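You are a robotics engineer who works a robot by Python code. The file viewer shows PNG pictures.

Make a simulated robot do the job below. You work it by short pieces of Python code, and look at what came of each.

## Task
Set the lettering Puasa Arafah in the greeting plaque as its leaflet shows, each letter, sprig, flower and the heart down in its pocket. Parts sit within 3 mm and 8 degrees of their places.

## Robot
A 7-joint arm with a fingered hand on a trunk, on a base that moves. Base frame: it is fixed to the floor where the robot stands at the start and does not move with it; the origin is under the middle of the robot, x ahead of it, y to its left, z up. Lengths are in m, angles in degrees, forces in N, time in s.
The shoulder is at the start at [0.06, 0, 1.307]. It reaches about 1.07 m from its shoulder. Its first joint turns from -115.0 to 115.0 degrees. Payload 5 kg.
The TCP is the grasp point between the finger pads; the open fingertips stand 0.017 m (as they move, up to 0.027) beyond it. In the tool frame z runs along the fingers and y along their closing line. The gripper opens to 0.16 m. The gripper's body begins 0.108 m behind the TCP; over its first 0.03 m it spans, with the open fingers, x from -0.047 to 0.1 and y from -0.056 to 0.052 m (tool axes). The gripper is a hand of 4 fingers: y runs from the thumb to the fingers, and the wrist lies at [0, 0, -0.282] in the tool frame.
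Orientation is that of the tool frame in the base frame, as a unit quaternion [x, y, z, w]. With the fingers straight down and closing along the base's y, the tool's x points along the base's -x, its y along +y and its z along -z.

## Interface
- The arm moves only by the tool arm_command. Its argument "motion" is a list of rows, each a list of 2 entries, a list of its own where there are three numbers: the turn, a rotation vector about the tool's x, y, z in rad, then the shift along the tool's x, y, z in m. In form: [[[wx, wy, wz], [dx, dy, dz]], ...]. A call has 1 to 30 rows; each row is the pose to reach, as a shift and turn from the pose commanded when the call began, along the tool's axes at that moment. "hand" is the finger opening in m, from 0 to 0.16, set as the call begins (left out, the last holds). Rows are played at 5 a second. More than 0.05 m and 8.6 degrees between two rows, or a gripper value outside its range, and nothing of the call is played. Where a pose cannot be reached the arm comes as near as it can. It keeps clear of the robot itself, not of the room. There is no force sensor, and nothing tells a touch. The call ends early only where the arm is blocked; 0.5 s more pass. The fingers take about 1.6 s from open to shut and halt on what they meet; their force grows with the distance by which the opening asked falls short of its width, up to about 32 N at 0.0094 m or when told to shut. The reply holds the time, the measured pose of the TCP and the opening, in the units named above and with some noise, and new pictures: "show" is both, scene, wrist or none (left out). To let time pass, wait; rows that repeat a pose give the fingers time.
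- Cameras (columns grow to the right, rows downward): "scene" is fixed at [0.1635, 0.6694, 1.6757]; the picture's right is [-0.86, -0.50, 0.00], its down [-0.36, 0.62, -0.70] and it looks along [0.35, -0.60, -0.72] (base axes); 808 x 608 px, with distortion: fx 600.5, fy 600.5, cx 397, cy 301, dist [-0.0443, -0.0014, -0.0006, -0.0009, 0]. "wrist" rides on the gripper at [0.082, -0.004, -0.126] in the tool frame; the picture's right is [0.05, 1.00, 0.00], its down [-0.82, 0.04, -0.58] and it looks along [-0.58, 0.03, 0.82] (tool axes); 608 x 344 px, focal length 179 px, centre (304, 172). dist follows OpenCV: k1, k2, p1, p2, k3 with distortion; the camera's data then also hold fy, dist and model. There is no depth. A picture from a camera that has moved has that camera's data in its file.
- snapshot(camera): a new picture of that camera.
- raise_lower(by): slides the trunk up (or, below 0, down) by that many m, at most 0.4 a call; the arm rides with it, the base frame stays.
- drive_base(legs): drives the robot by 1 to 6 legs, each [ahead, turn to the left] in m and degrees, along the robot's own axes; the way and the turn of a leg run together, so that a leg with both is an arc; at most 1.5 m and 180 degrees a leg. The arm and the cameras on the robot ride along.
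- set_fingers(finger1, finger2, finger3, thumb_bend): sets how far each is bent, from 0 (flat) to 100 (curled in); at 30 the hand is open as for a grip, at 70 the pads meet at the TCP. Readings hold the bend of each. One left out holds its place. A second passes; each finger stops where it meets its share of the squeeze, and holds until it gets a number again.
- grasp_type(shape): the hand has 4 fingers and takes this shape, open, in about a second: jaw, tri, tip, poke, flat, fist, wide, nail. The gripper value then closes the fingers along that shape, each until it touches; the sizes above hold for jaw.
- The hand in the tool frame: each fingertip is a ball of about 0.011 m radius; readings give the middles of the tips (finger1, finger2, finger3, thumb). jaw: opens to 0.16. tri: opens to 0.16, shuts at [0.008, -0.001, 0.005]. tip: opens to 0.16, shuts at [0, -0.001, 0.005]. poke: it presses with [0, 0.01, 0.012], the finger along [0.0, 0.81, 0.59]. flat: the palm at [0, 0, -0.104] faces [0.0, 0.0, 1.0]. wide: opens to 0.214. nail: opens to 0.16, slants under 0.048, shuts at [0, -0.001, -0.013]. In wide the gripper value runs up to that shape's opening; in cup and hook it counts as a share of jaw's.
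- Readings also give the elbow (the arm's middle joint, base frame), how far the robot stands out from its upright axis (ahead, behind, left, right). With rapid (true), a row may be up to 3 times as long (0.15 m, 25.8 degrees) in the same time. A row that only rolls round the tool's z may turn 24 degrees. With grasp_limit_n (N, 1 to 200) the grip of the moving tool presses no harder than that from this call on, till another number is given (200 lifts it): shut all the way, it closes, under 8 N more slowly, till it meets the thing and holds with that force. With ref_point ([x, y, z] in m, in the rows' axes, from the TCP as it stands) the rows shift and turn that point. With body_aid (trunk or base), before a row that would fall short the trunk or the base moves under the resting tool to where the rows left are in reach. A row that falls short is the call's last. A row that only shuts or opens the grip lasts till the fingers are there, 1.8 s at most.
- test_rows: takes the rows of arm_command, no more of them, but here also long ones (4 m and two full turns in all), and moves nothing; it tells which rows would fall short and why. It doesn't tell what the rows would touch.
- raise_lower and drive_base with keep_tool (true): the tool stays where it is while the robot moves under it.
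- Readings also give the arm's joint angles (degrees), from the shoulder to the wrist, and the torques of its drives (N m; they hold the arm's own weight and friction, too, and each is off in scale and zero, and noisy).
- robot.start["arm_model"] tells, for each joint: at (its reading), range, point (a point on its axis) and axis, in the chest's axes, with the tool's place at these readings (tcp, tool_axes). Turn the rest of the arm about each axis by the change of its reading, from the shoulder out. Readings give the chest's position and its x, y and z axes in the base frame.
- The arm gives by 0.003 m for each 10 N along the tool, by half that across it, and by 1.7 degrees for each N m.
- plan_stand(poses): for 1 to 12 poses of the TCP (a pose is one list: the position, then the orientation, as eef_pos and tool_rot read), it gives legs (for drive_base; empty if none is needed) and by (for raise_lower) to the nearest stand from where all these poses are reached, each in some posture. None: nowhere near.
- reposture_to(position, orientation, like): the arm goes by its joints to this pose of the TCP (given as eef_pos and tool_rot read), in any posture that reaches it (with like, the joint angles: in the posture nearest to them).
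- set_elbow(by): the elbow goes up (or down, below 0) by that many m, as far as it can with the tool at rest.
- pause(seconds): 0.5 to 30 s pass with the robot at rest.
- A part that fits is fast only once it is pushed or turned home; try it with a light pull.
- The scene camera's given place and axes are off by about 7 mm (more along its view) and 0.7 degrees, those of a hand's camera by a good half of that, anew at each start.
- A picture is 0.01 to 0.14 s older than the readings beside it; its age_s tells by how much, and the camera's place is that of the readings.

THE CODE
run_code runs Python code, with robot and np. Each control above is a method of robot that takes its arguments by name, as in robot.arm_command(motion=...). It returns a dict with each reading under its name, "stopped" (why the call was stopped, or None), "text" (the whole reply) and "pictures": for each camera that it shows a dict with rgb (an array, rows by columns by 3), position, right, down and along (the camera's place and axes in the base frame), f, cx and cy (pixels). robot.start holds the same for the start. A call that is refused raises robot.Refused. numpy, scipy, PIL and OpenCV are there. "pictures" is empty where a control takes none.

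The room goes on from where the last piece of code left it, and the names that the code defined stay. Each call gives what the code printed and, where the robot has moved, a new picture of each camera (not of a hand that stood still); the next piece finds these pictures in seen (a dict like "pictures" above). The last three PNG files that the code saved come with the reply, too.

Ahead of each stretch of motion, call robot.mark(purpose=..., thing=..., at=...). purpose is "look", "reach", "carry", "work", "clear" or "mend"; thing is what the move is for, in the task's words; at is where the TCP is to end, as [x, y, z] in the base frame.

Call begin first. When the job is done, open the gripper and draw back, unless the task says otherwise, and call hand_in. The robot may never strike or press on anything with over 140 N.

Request:
begin()

```text
The code runs in /workdir/runs/start0.
t: 0.0
eef_pos: [0.1019, -0.4702, 1.0831]
tool_rot: [0.0, 1.0, 0.0, 0.0]
opening: 0.1599
shape: jaw
bend: [30.0, 30.0, 30.0, 30.0]
fingertips: [[0.03, 0.0902, 0.0074], [0.0, 0.0898, 0.0066], [-0.0294, 0.09, 0.0069], [-0.0005, -0.0918, 0.0036]]
joint angles: [55.7, 27.9, -34.3, 117.0, 10.6, 48.6, 152.6]
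joint torques: [0.7, -20.08, -3.47, -9.29, 0.13, 0.16, 0.34]
elbow: [0.159, -0.1872, 1.6349]
trunk travel left (down, up): [-0.916, 0.074]
robot x, y, heading: [0.0019, -0.0003, -0.1]
stands out: [0.302, 0.302, 0.345, 0.578]
chest position: [0.0002, -0.0003, 1.3072]
chest axes: [[1.0, 0.0, 0.0], [0.0, 1.0, 0.0001], [0.0, -0.0001, 1.0]]
at 0 s; pictures: scene, wrist
```

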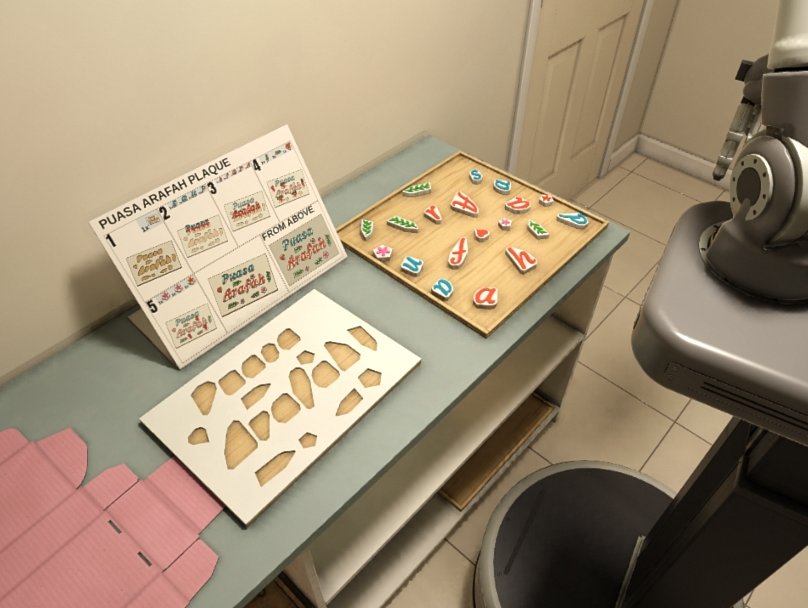

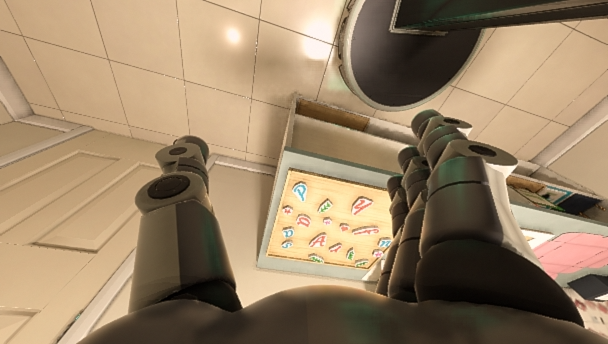

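```python
import cv2, json, os
from PIL import Image
s=robot.start
print(s.keys())
for k,v in s.items():
    if k not in('pictures','text'): print(k,v)
for c,p in s['pictures'].items():
    print(c,{k:v for k,v in p.items() if k!='rgb'})
im=s['pictures']['scene']['rgb']
def save(name,a): Image.fromarray(a).save(name)
def crop(im,x0,y0,x1,y1,k): return cv2.resize(im[y0:y1,x0:x1],None,fx=k,fy=k,interpolation=cv2.INTER_CUBIC)
save('a.png',crop(im,80,115,360,375,5))
save('b.png',crop(im,330,140,620,345,5))
save('c.png',crop(im,130,280,430,535,5))
print(os.getcwd(),os.listdir('.'))
```

```text
dict_keys(['stopped', 'text', 't', 'eef_pos', 'tool_rot', 'opening', 'shape', 'bend', 'fingertips', 'joint angles', 'joint torques', 'elbow', 'trunk travel left (down, up)', 'robot x, y, heading', 'stands out', 'chest position', 'chest axes', 'pictures', 'arm_model'])
stopped None
t 0.0
eef_pos [0.1019, -0.4702, 1.0831]
tool_rot [0.0, 1.0, 0.0, 0.0]
opening 0.1599
shape jaw
bend [30.0, 30.0, 30.0, 30.0]
fingertips [[0.03, 0.0902, 0.0074], [0.0, 0.0898, 0.0066], [-0.0294, 0.09, 0.0069], [-0.0005, -0.0918, 0.0036]]
joint angles [55.7, 27.9, -34.3, 117.0, 10.6, 48.6, 152.6]
joint torques [0.7, -20.08, -3.47, -9.29, 0.13, 0.16, 0.34]
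elbow [0.159, -0.1872, 1.6349]
trunk travel left (down, up) [-0.916, 0.074]
robot x, y, heading [0.0019, -0.0003, -0.1]
stands out [0.302, 0.302, 0.345, 0.578]
chest position [0.0002, -0.0003, 1.3072]
chest axes [[1.0, 0.0, 0.0], [0.0, 1.0, 0.0001], [0.0, -0.0001, 1.0]]
arm_model {'at': [55.74, 27.92, -34.29, 116.99, 10.61, 48.63, 152.62], 'range': [[-112.0, 112.0], [-18.0, 155.0], [-147.0, 147.0], [2.0, 147.0], [-164.0, 164.0], [-164.0, 164.0], [-172.0, 172.0]], 'point': [[0.06, 0.0001, -0.0999], [0.06, 0.0001, 0.0001], [0.0906, -0.0448, 0.1026], [0.1598, -0.186, 0.3266], [0.147, -0.2972, 0.257], [0.102, -0.4696, 0.0577], [0.102, -0.4696, -0.0123]], 'axis': [[0.0, -0.0001, -1.0], [0.8265, 0.563, 0.0], [0.2636, -0.3869, 0.8836], [0.9631, 0.0537, -0.2638], [-0.1683, -0.6447, -0.7457], [0.769, -0.3983, -0.4999], [0.0002, -0.0002, -1.0]], 'slides': [False, False, False, False, False, False, False], 'tcp': [0.102, -0.4696, -0.224], 'tool_axes': [[-1.0, 0.0, -0.0002], [0.0, 1.0, -0.0002], [0.0002, -0.0002, -1.0]]}
scene {'position': array([0.1635, 0.6694, 1.6757]), 'right': array([-0.8648, -0.5021,  0.    ]), 'down': array([-0.3608,  0.6214, -0.6955]), 'along': array([ 0.3492, -0.6015, -0.7185]), 'f': 600.5, 'cx': 397.0, 'cy': 301.0, 'fy': 600.5, 'dist': array([-0.0443, -0.0014, -0.0006, -0.0009,  0.    ]), 'model': 'radial', 'age_s': 0.108}
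wrist {'position': array([ 0.0197, -0.4747,  1.2078]), 'right': array([-0.0512,  0.9987, -0.0022]), 'down': array([0.8148, 0.043 , 0.5782]), 'along': array([ 0.5775,  0.0278, -0.8159]), 'f': 179.2, 'cx': 304.0, 'cy': 172.0, 'age_s': 0.029}
/workdir/runs/start0 ['now.json', '.link', '.new', 'a.png', '.mark', 'c.png', '.shown', 'printed.txt', 'pics', 'b.png']
at 0 s; pictures: a.png, b.png, c.png
```

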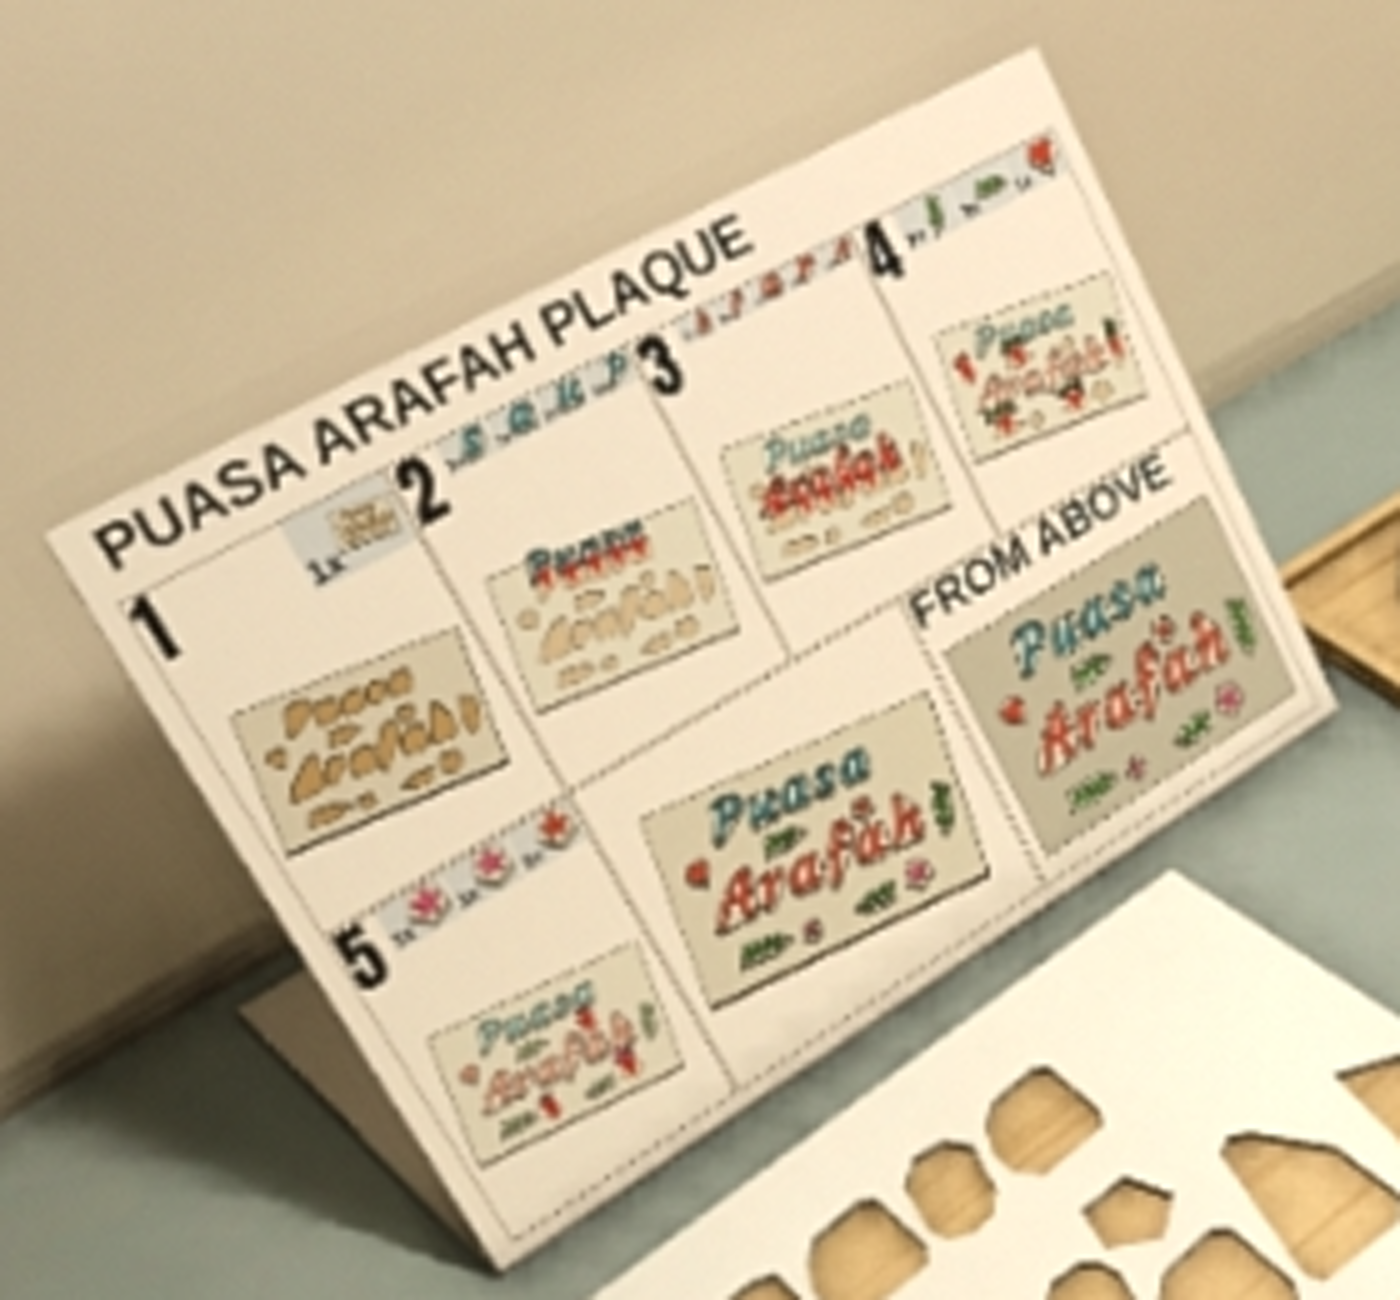

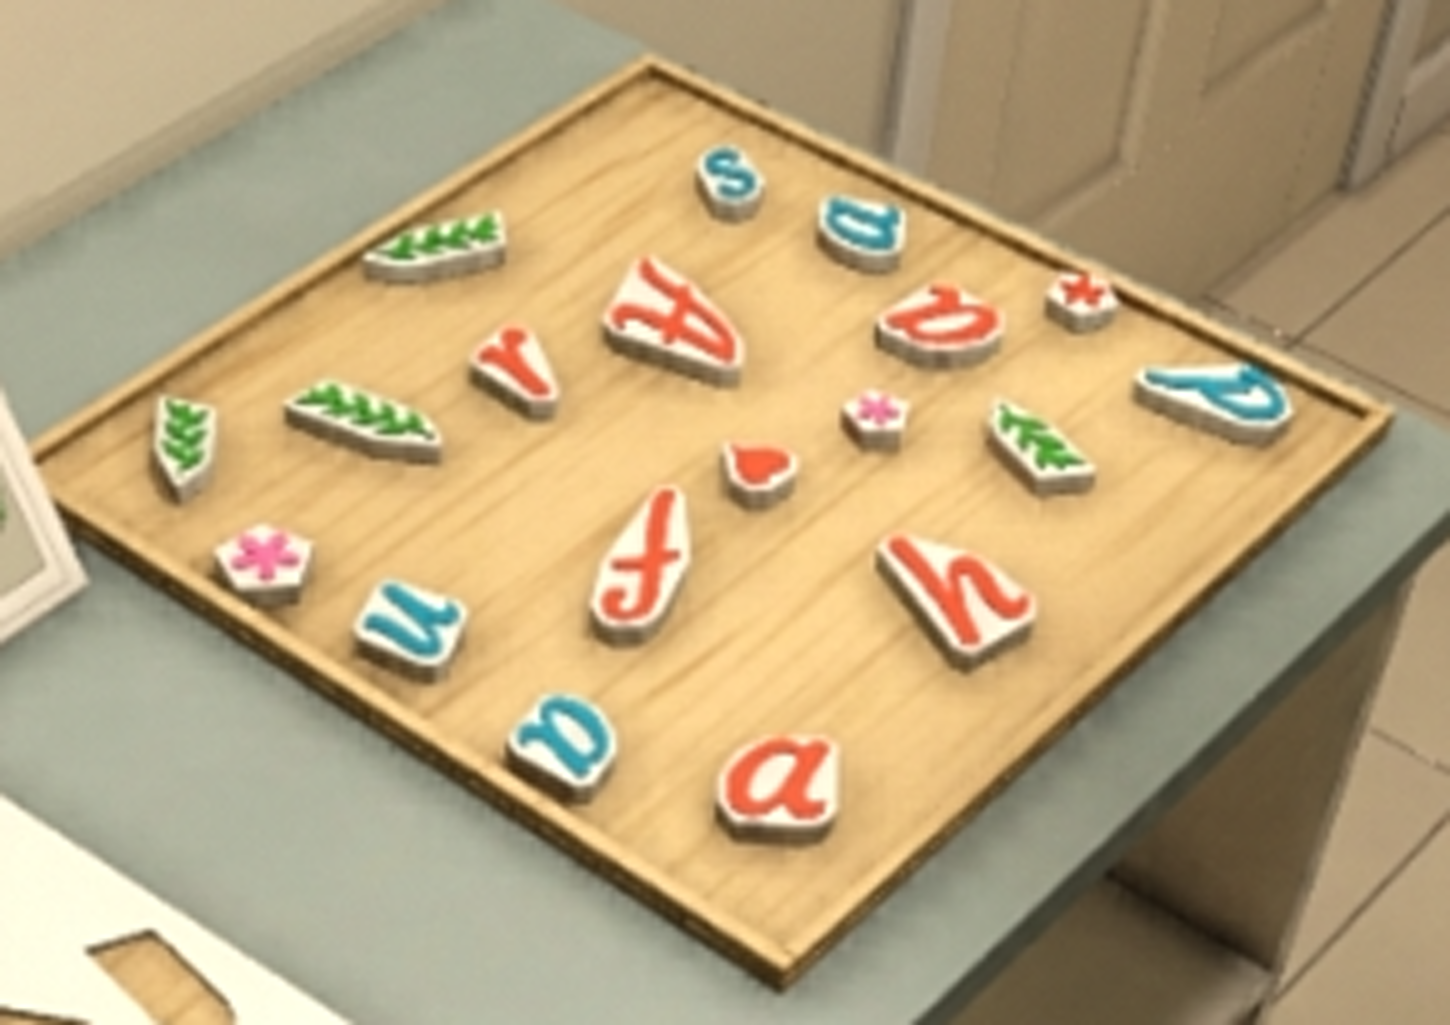

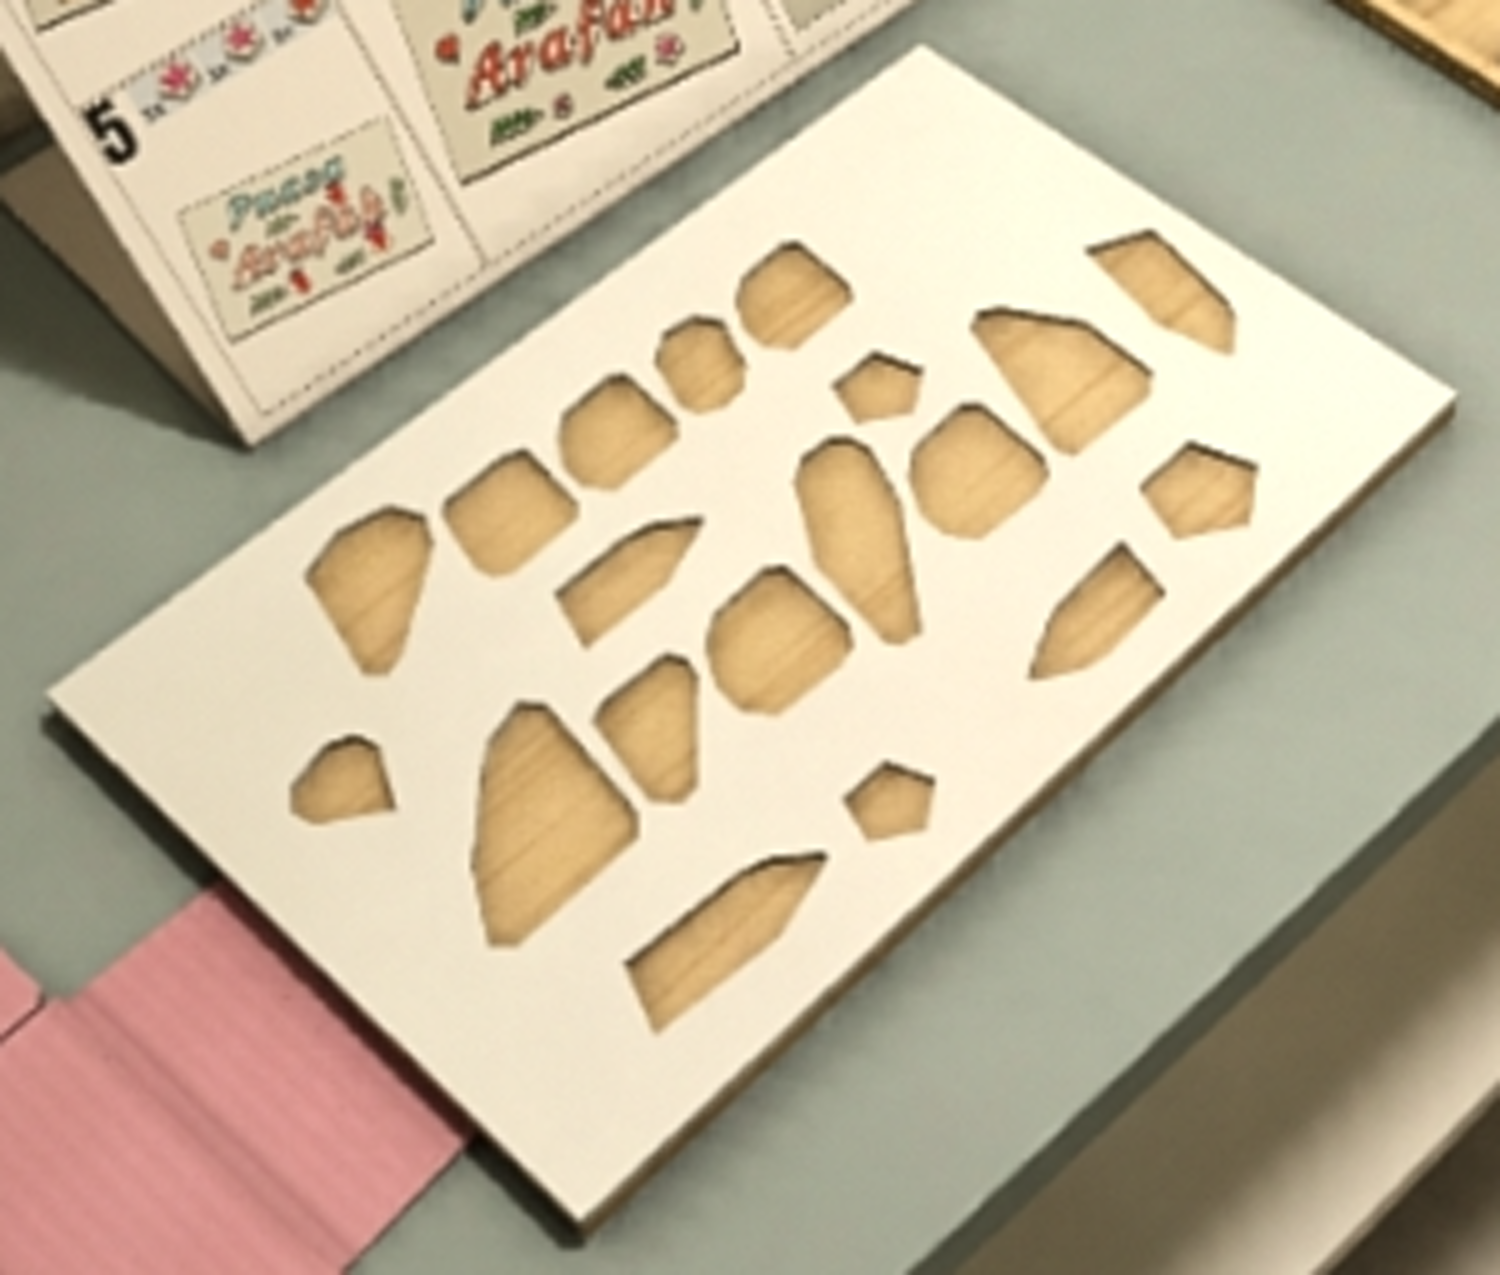

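```python
import time
def avg(cam,n=8):
    ps=[robot.snapshot(camera=cam) for i in range(n)]
    ps=[p['pictures'][cam] for p in ps]
    q=dict(ps[-1]); q['rgb']=np.mean([p['rgb'].astype(np.float32) for p in ps],0)
    for k in('position','right','down','along'): q[k]=np.mean([p[k] for p in ps],0)
    return q
t0=time.time()
r=robot.snapshot(camera='scene'); print(r.keys(), r['text'])
S0=avg('scene',16); W0=avg('wrist',8)
print(time.time()-t0)
def u8(a): return np.clip(a,0,255).astype(np.uint8)
save('a.png',u8(crop(W0['rgb'],250,140,420,290,8)))
save('b.png',u8(crop(S0['rgb'],330,140,620,345,5)))
save('c.png',u8(crop(S0['rgb'],200,195,350,330,10)))
print(W0['position'],W0['along'])
```

```text
dict_keys(['stopped', 'text', 'taken', 'pictures']) taken
12.669188499450684
[ 0.0197 -0.4747  1.2078] [ 0.5775  0.0278 -0.8159]
at 0 s; pictures: a.png, b.png, c.png
```

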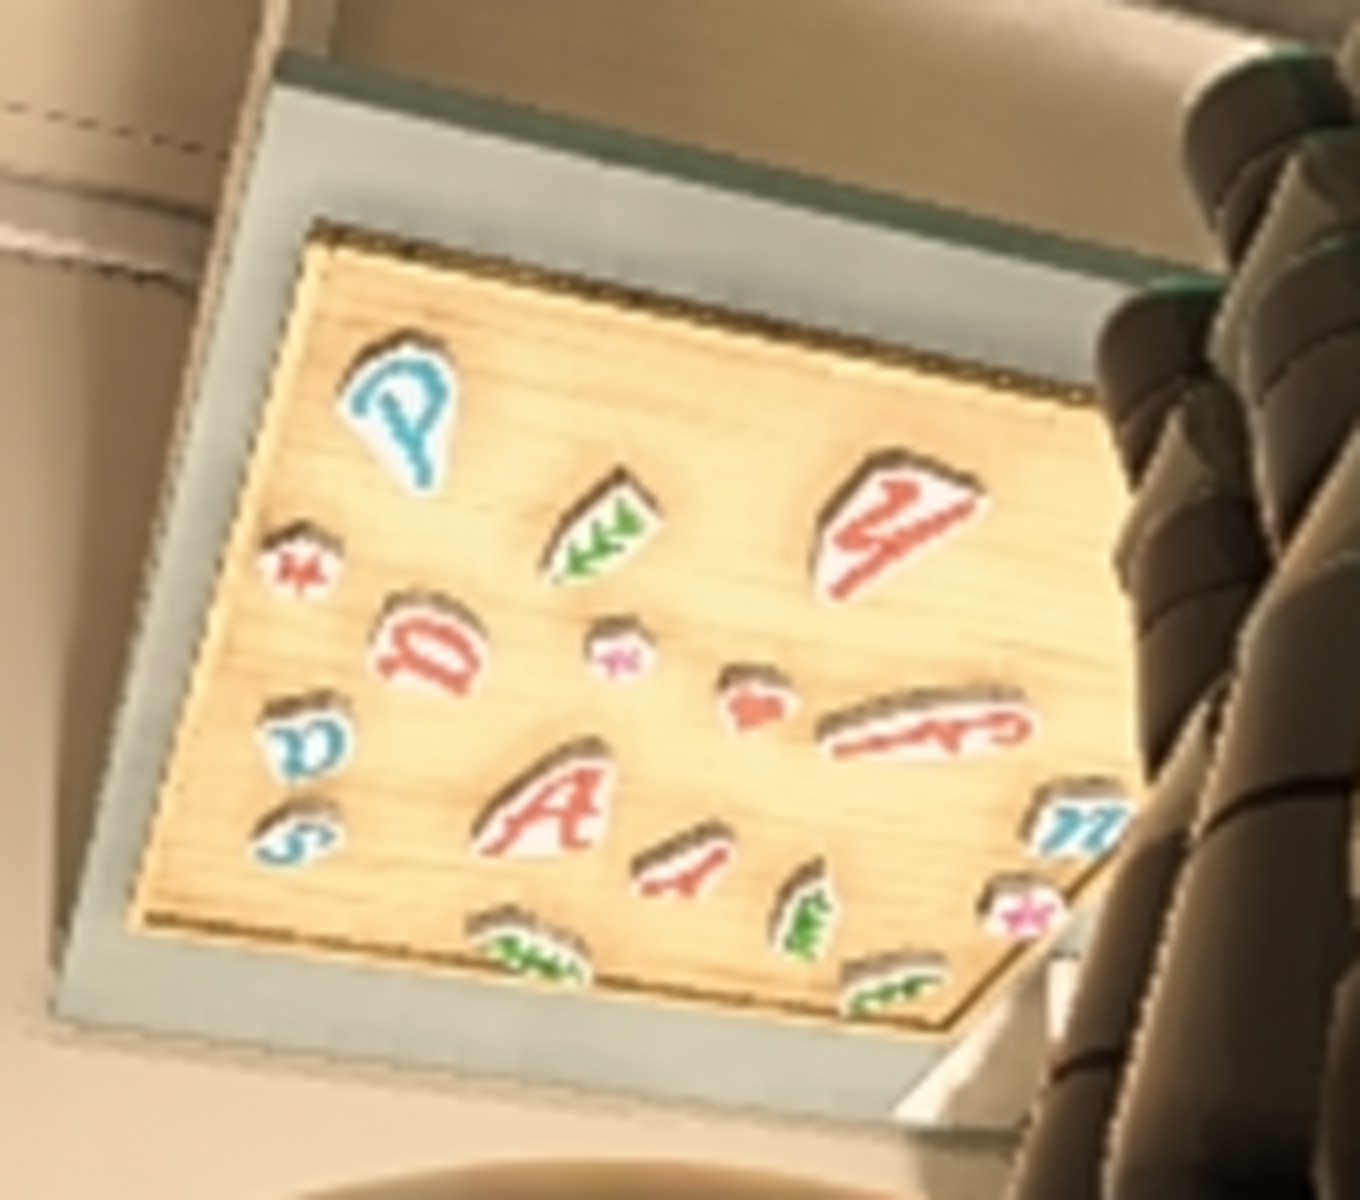

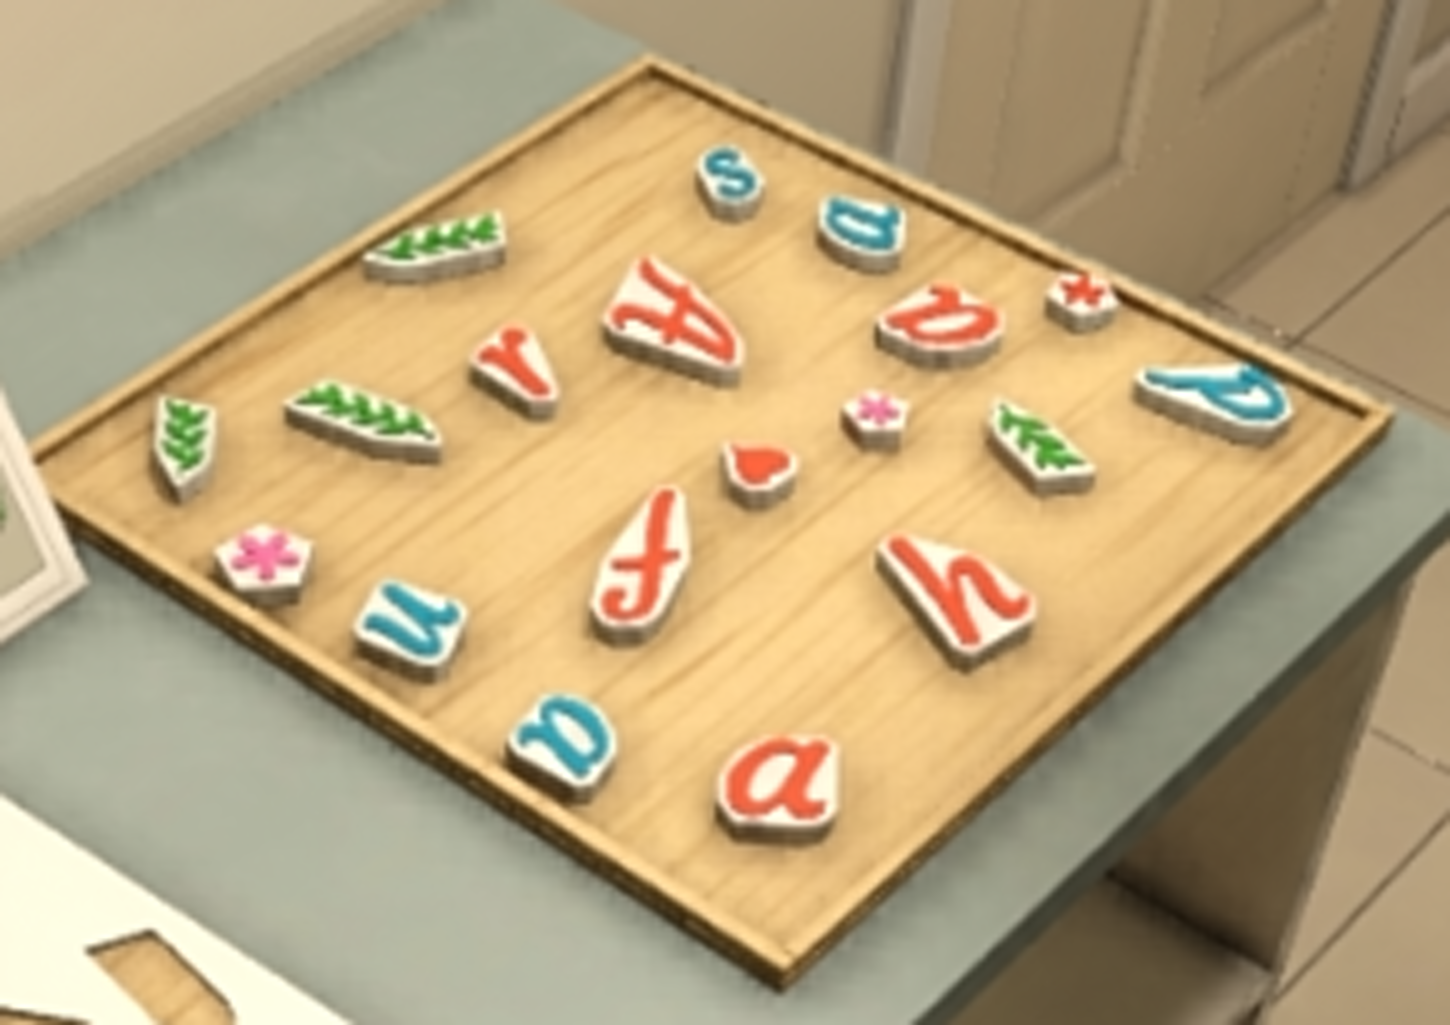

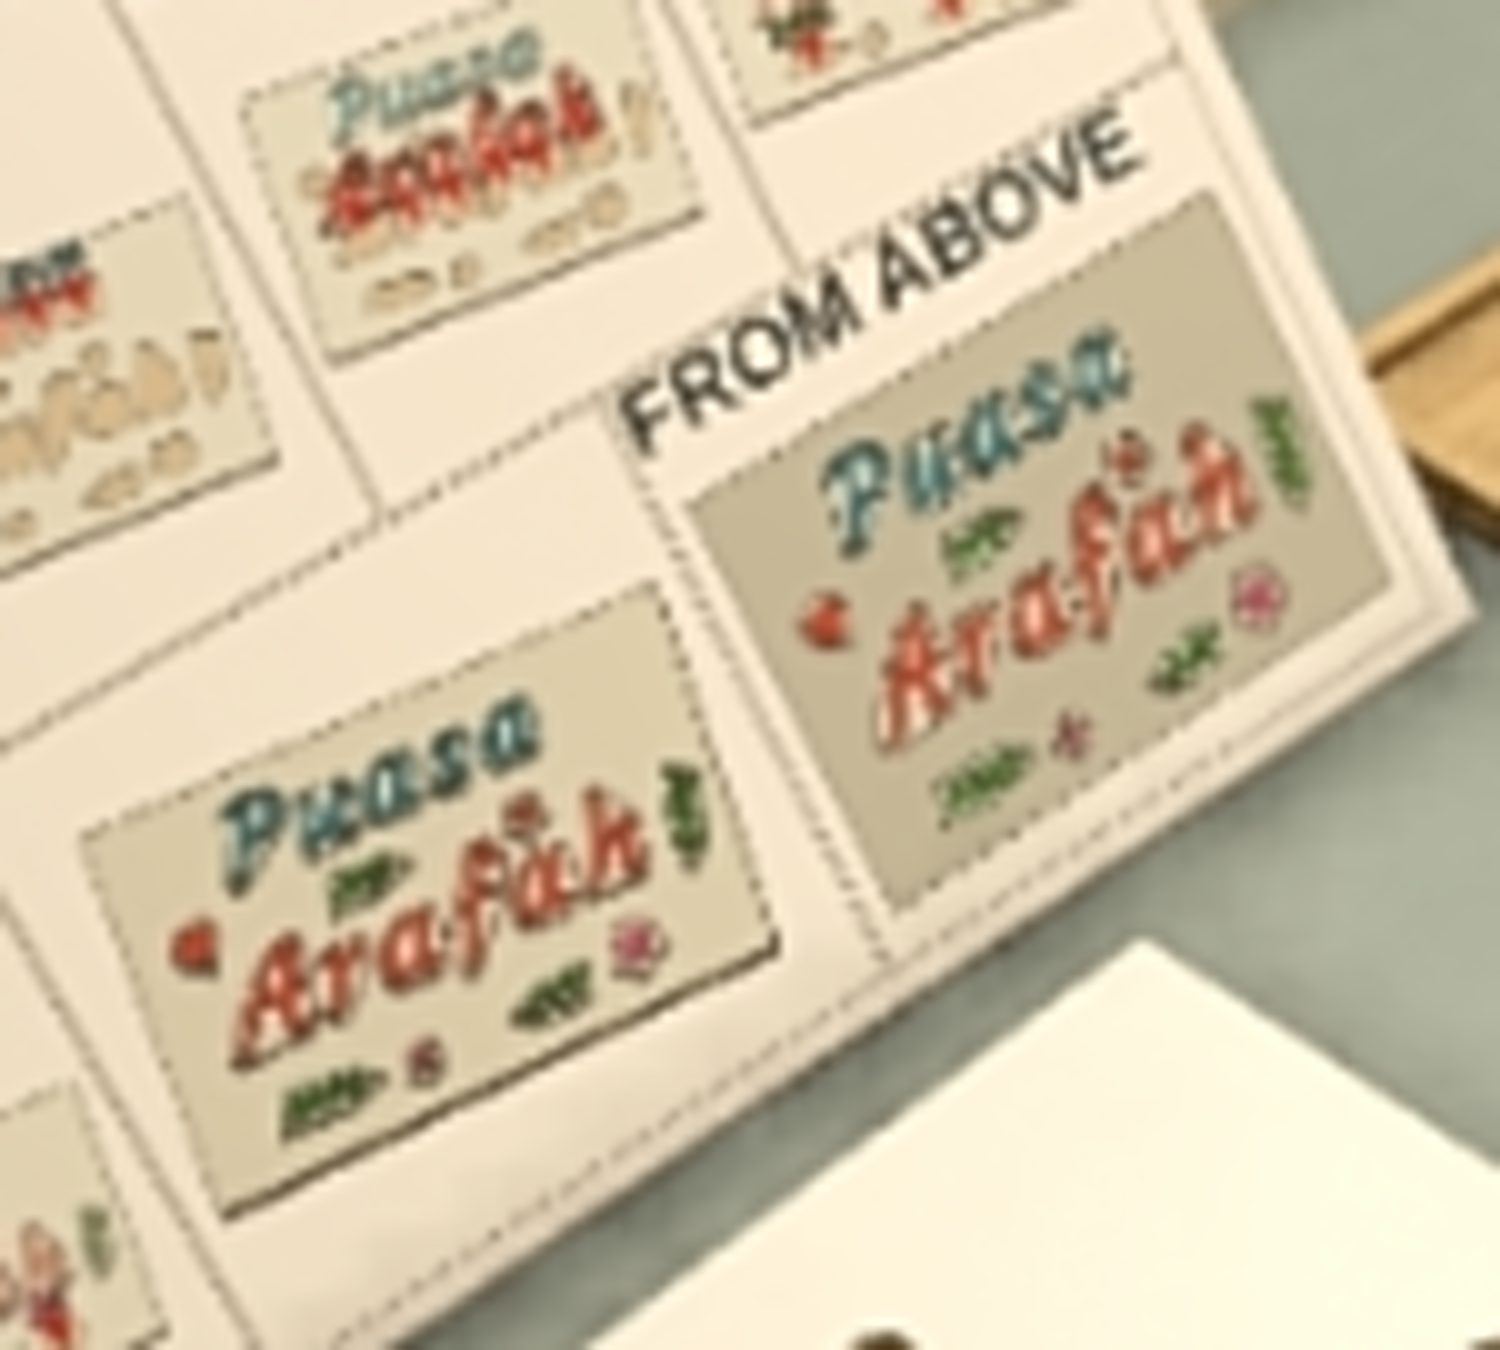

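```python
from scipy.spatial.transform import Rotation as Rot
from scipy.optimize import least_squares
def camR(c):
    R=np.array([c['right'],c['down'],c['along']]).T
    U,_,Vt=np.linalg.svd(R); return U@Vt
def proj(c,P):
    P=np.asarray(P,float); q=(P-c['position'])@camR(c)
    x=q[...,0]/q[...,2]; y=q[...,1]/q[...,2]
    d=c.get('dist')
    if d is not None:
        r2=x*x+y*y; k=1+d[0]*r2+d[1]*r2*r2
        x,y=x*k+2*d[2]*x*y+d[3]*(r2+2*x*x), y*k+d[2]*(r2+2*y*y)+2*d[3]*x*y
    return np.stack([c['f']*x+c['cx']-0.5,c['f']*y+c['cy']-0.5],-1)
def ray(c,uv):
    uv=np.asarray(uv,float); x0=(uv[...,0]+0.5-c['cx'])/c['f']; y0=(uv[...,1]+0.5-c['cy'])/c['f']
    x,y=x0.copy(),y0.copy(); d=c.get('dist')
    if d is not None:
        for i in range(8):
            r2=x*x+y*y; k=1+d[0]*r2+d[1]*r2*r2
            x,y=(x0-2*d[2]*x*y-d[3]*(r2+2*x*x))/k,(y0-d[2]*(r2+2*y*y)-2*d[3]*x*y)/k
    return np.stack([x,y,np.ones_like(x)],-1)@camR(c).T
def onz(c,uv,z):
    r=ray(c,uv); t=(z-c['position'][2])/r[...,2]
    return c['position']+r*t[...,None]
def unc(p,x0,y0,k): return (np.array(p,float)+0.5)/k-0.5+[x0,y0]
pairs=[((760,465),(757,708)),((877,409),(622,660)),((1083,292),(302,570)),((264,554),(1027,913)),((1392,411),(310,240)),((648,57),(128,930))]
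for a,b in pairs:
    a=unc(a,330,140,5); b=unc(b,250,140,8)
    r=least_squares(lambda P:np.r_[proj(S0,P)-a,proj(W0,P)-b],[0.5,-0.3,0.8])
    print(r.x.round(4),r.fun.round(2))
def ortho(c,z,x0,x1,y0,y1,res=0.0005,img=None):
    # picture: up = +x, left = +y
    xs=np.arange(x1,x0,-res); ys=np.arange(y1,y0,-res)
    X,Y=np.meshgrid(xs,ys,indexing='ij')
    P=np.stack([X,Y,np.full_like(X,z)],-1)
    uv=proj(c,P).astype(np.float32)
    bad=((P-c['position'])@camR(c))[...,2]<=0.01
    uv[bad]=-100
    return cv2.remap((c['rgb'] if img is None else img).astype(np.float32),uv[...,0],uv[...,1],cv2.INTER_CUBIC)
```

```text
[ 0.5167 -0.3143  0.8278] [ 0.18  0.46 -0.3   0.67]
[ 0.4868 -0.3752  0.8294] [ 0.18  0.46 -0.28  0.64]
[ 0.4368 -0.5041  0.8315] [ 0.1   0.27 -0.15  0.33]
[ 0.6755 -0.1539  0.8257] [ 0.34  0.96 -0.75  1.65]
[ 0.2861 -0.5012  0.8245] [-0.12 -0.2   0.1  -0.24]
[ 0.7062 -0.5908  0.8261] [ 0.06  0.42 -0.27  0.52]
at 0 s; pictures: none, as the robot has not moved
```

```python
def grid(im,x0,x1,y0,y1,res,step=0.05):
    im=u8(im).copy()
    for x in np.arange(np.ceil(x0/step)*step,x1,step):
        r=int(round((x1-x)/res)); cv2.line(im,(0,r),(12,r),(0,0,255),1); cv2.putText(im,'%.2f'%x,(14,r+4),0,0.4,(0,0,255),1)
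    for y in np.arange(np.ceil(y0/step)*step,y1,step):
        r=int(round((y1-y)/res)); cv2.line(im,(r,0),(r,12),(0,0,255),1); cv2.putText(im,'%.2f'%y,(r-14,24),0,0.4,(0,0,255),1)
    return im
b=(0.2,0.95,-0.7,0.7)
save('a.png',grid(ortho(S0,0.82,*b,0.001),*b,0.001))
b=(0.25,0.78,-0.62,-0.03)
save('b.png',grid(ortho(S0,0.829,*b,0.0004),*b,0.0004))
b=(0.33,0.75,0.0,0.5)
save('c.png',grid(ortho(S0,0.825,*b,0.0004),*b,0.0004))
```

```text
at 0 s; pictures: a.png, b.png, c.png
```

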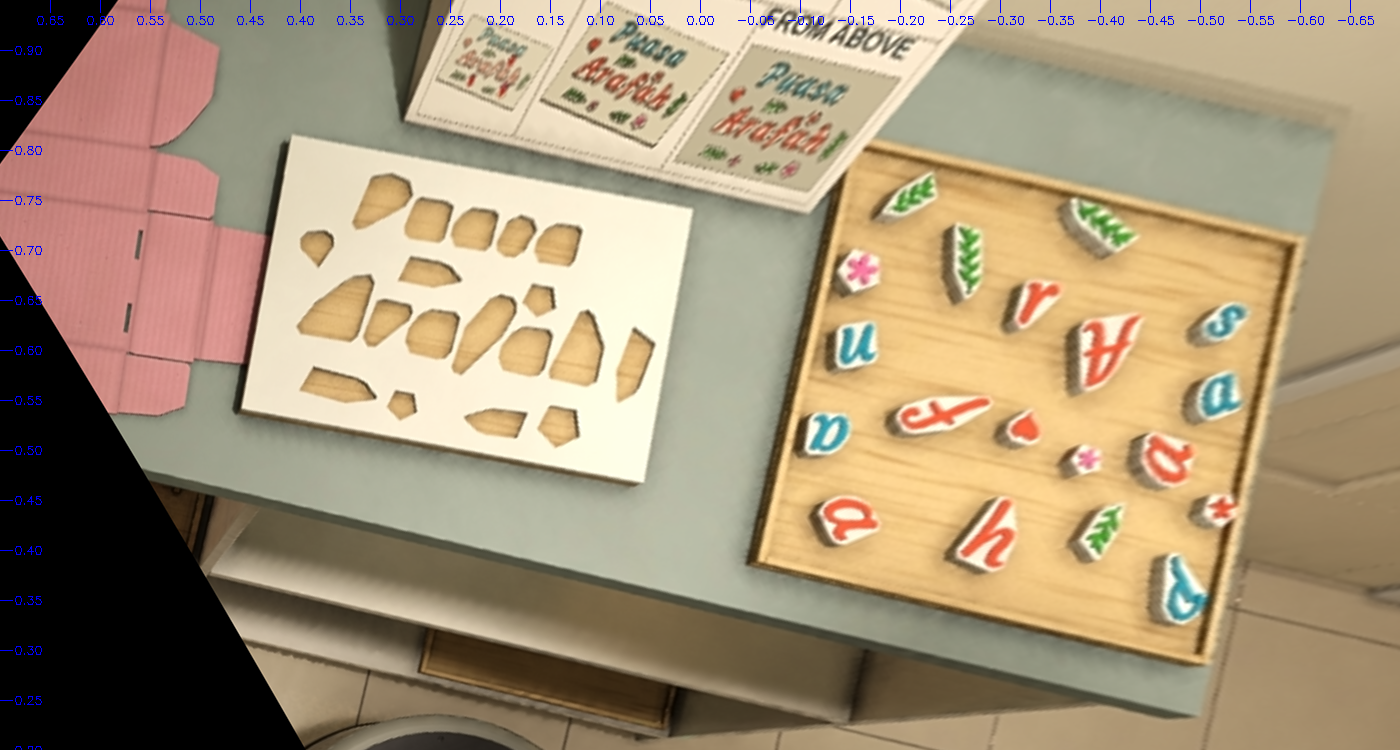

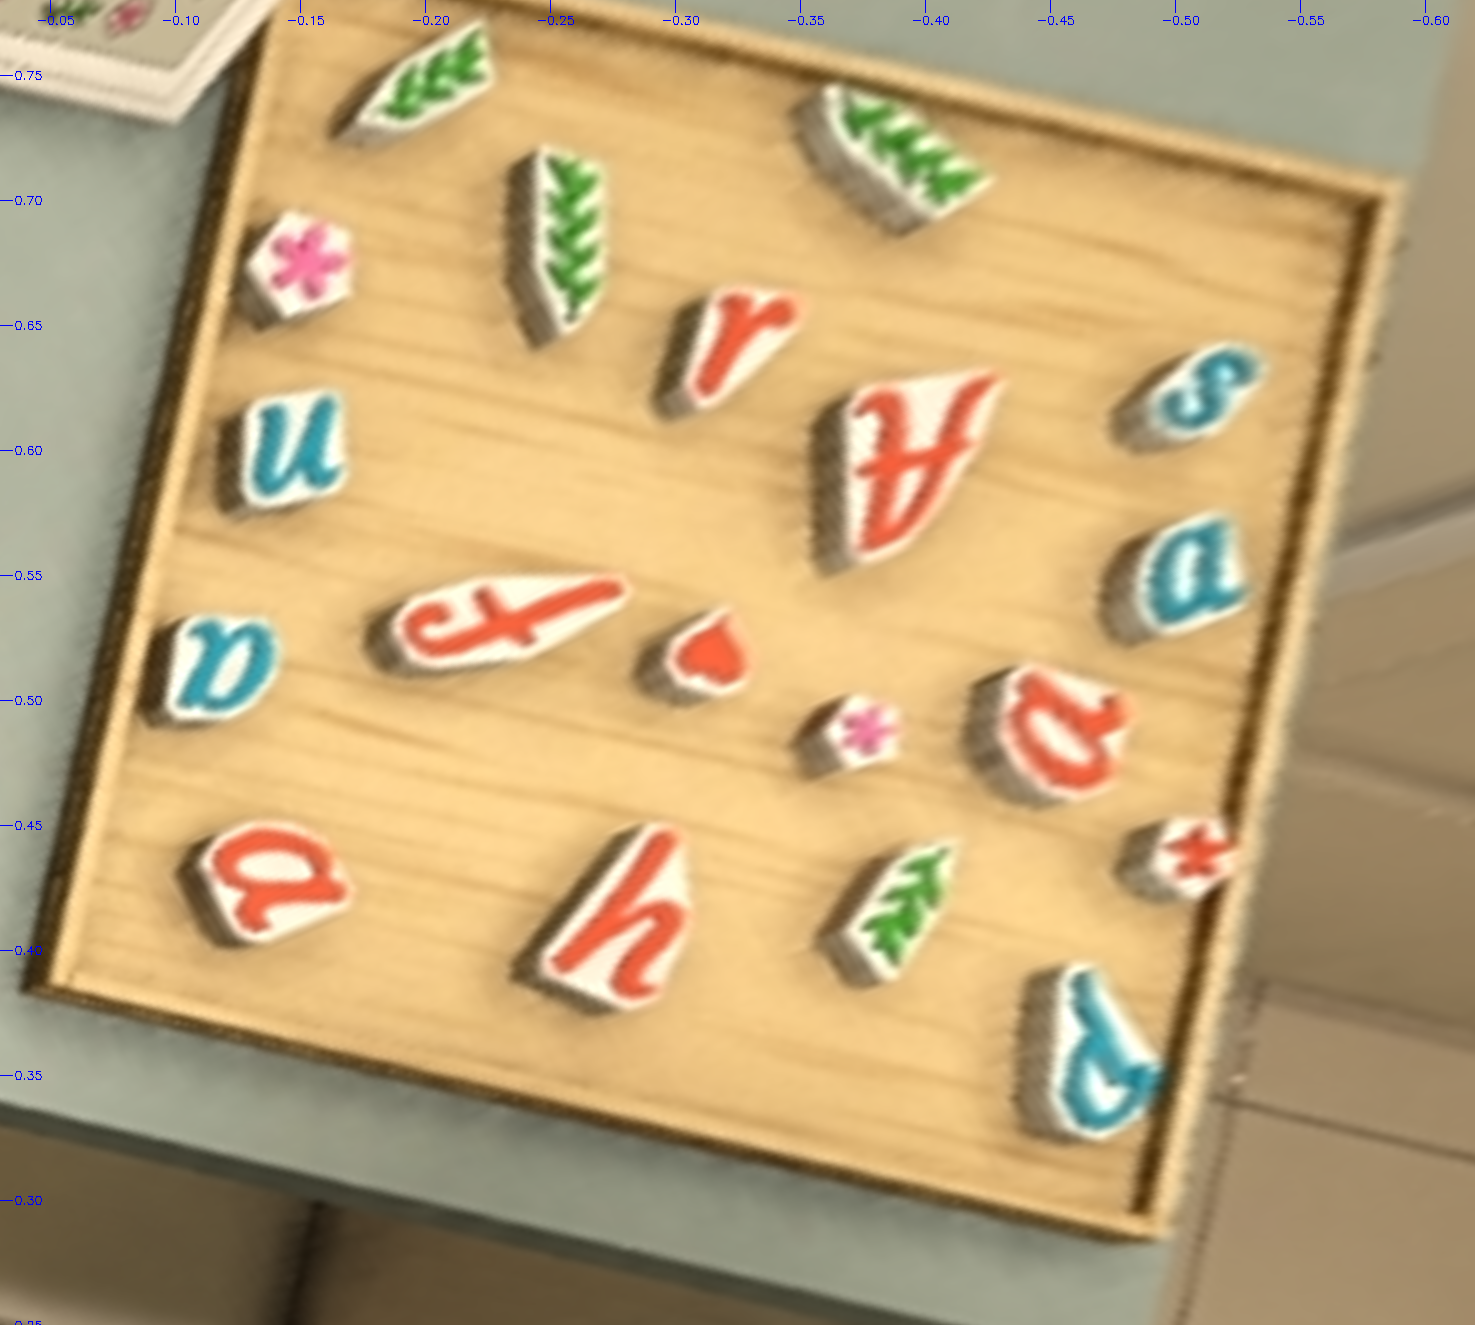

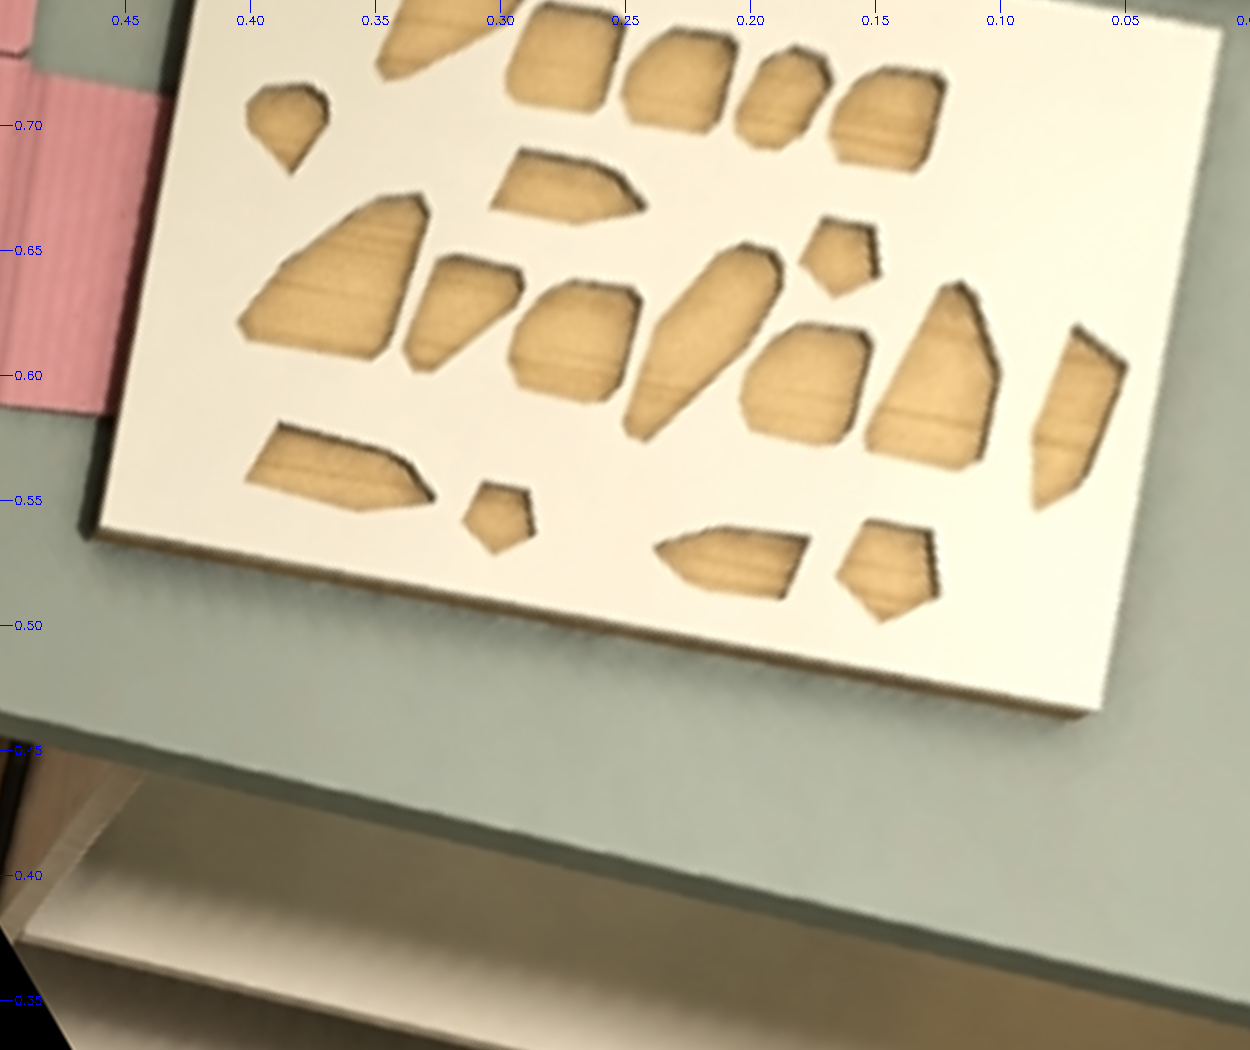

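```python
from scipy import ndimage as ndi
ZP=0.825; ZT=0.829
b=(0.44,0.84,-0.02,0.50); res=0.00025
O=ortho(S0,ZP,*b,res)
Bc=O[...,2]
wh=cv2.GaussianBlur(cv2.morphologyEx(cv2.resize(Bc,None,fx=.25,fy=.25,interpolation=cv2.INTER_AREA),cv2.MORPH_CLOSE,np.ones((71,71),np.uint8)),(0,0),8)
wh=cv2.resize(wh,Bc.shape[::-1])
m=(Bc/wh<0.74)
lab,n=ndi.label(m)
guess={'P':(0.752,0.318),'u':(0.728,0.274),'a1':(0.718,0.228),'s':(0.711,0.187),'a2':(0.703,0.145),'heart':(0.70,0.385),'sp1':(0.676,0.276),'A':(0.635,0.36),'r':(0.628,0.32),'a3':(0.613,0.27),'f':(0.615,0.218),'a4':(0.597,0.178),'h':(0.593,0.125),'sp2':(0.583,0.07),'flr':(0.648,0.163),'sp3':(0.562,0.368),'fls':(0.543,0.30),'sp4':(0.525,0.203),'flb':(0.523,0.143)}
POCK0={}
vis=u8(O).copy()
for k,(x,y) in guess.items():
    l=lab[int((b[1]-x)/res),int((b[3]-y)/res)]
    c=max(cv2.findContours((lab==l).astype(np.uint8),cv2.RETR_EXTERNAL,cv2.CHAIN_APPROX_NONE)[0],key=len)
    ap=cv2.approxPolyDP(cv2.convexHull(c),2.6,True)[:,0,:]
    POCK0[k]=np.c_[b[1]-ap[:,1]*res,b[3]-ap[:,0]*res]
    cv2.polylines(vis,[ap],True,(255,0,0),1)
    for p in ap: cv2.circle(vis,tuple(int(v) for v in p),2,(0,0,255),-1)
    print(k,len(ap),np.round(np.array(cv2.minAreaRect(c)[1])*res*1000,1))
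save('a.png',vis[150:1400,300:1950])
print(robot.plan_stand(poses=[[0.75,0.318,0.84,0.7071,0.7071,0,0],[0.72,-0.39,0.84,0.7071,0.7071,0,0],[0.622,-0.513,0.84,0.7071,0.7071,0,0],[0.36,-0.465,0.84,0.7071,0.7071,0,0]]))
```

```text
P 10 [42.1 70.6]
u 14 [42.1 45.7]
a1 11 [44.3 42.3]
s 13 [30.3 46.5]
a2 12 [44.8 42.1]
heart 10 [33.7 32.9]
sp1 11 [62.1 27.5]
A 12 [61.6 77.4]
r 10 [37.8 54.4]
a3 12 [48.1 50.8]
f 13 [34.5 94.9]
a4 16 [48.  50.5]
h 11 [49.3 75.4]
sp2 13 [28.2 75.4]
flr 9 [33.8 32. ]
sp3 9 [76.  27.9]
fls 9 [30.3 28.7]
sp4 11 [62.2 27.6]
flb 9 [42.1 41.3]
{'stopped': None, 'text': 'legs: None\nby: None', 'legs': None, 'by': None, 'pictures': {}}
at 0 s; pictures: scene, wrist, a.png
```

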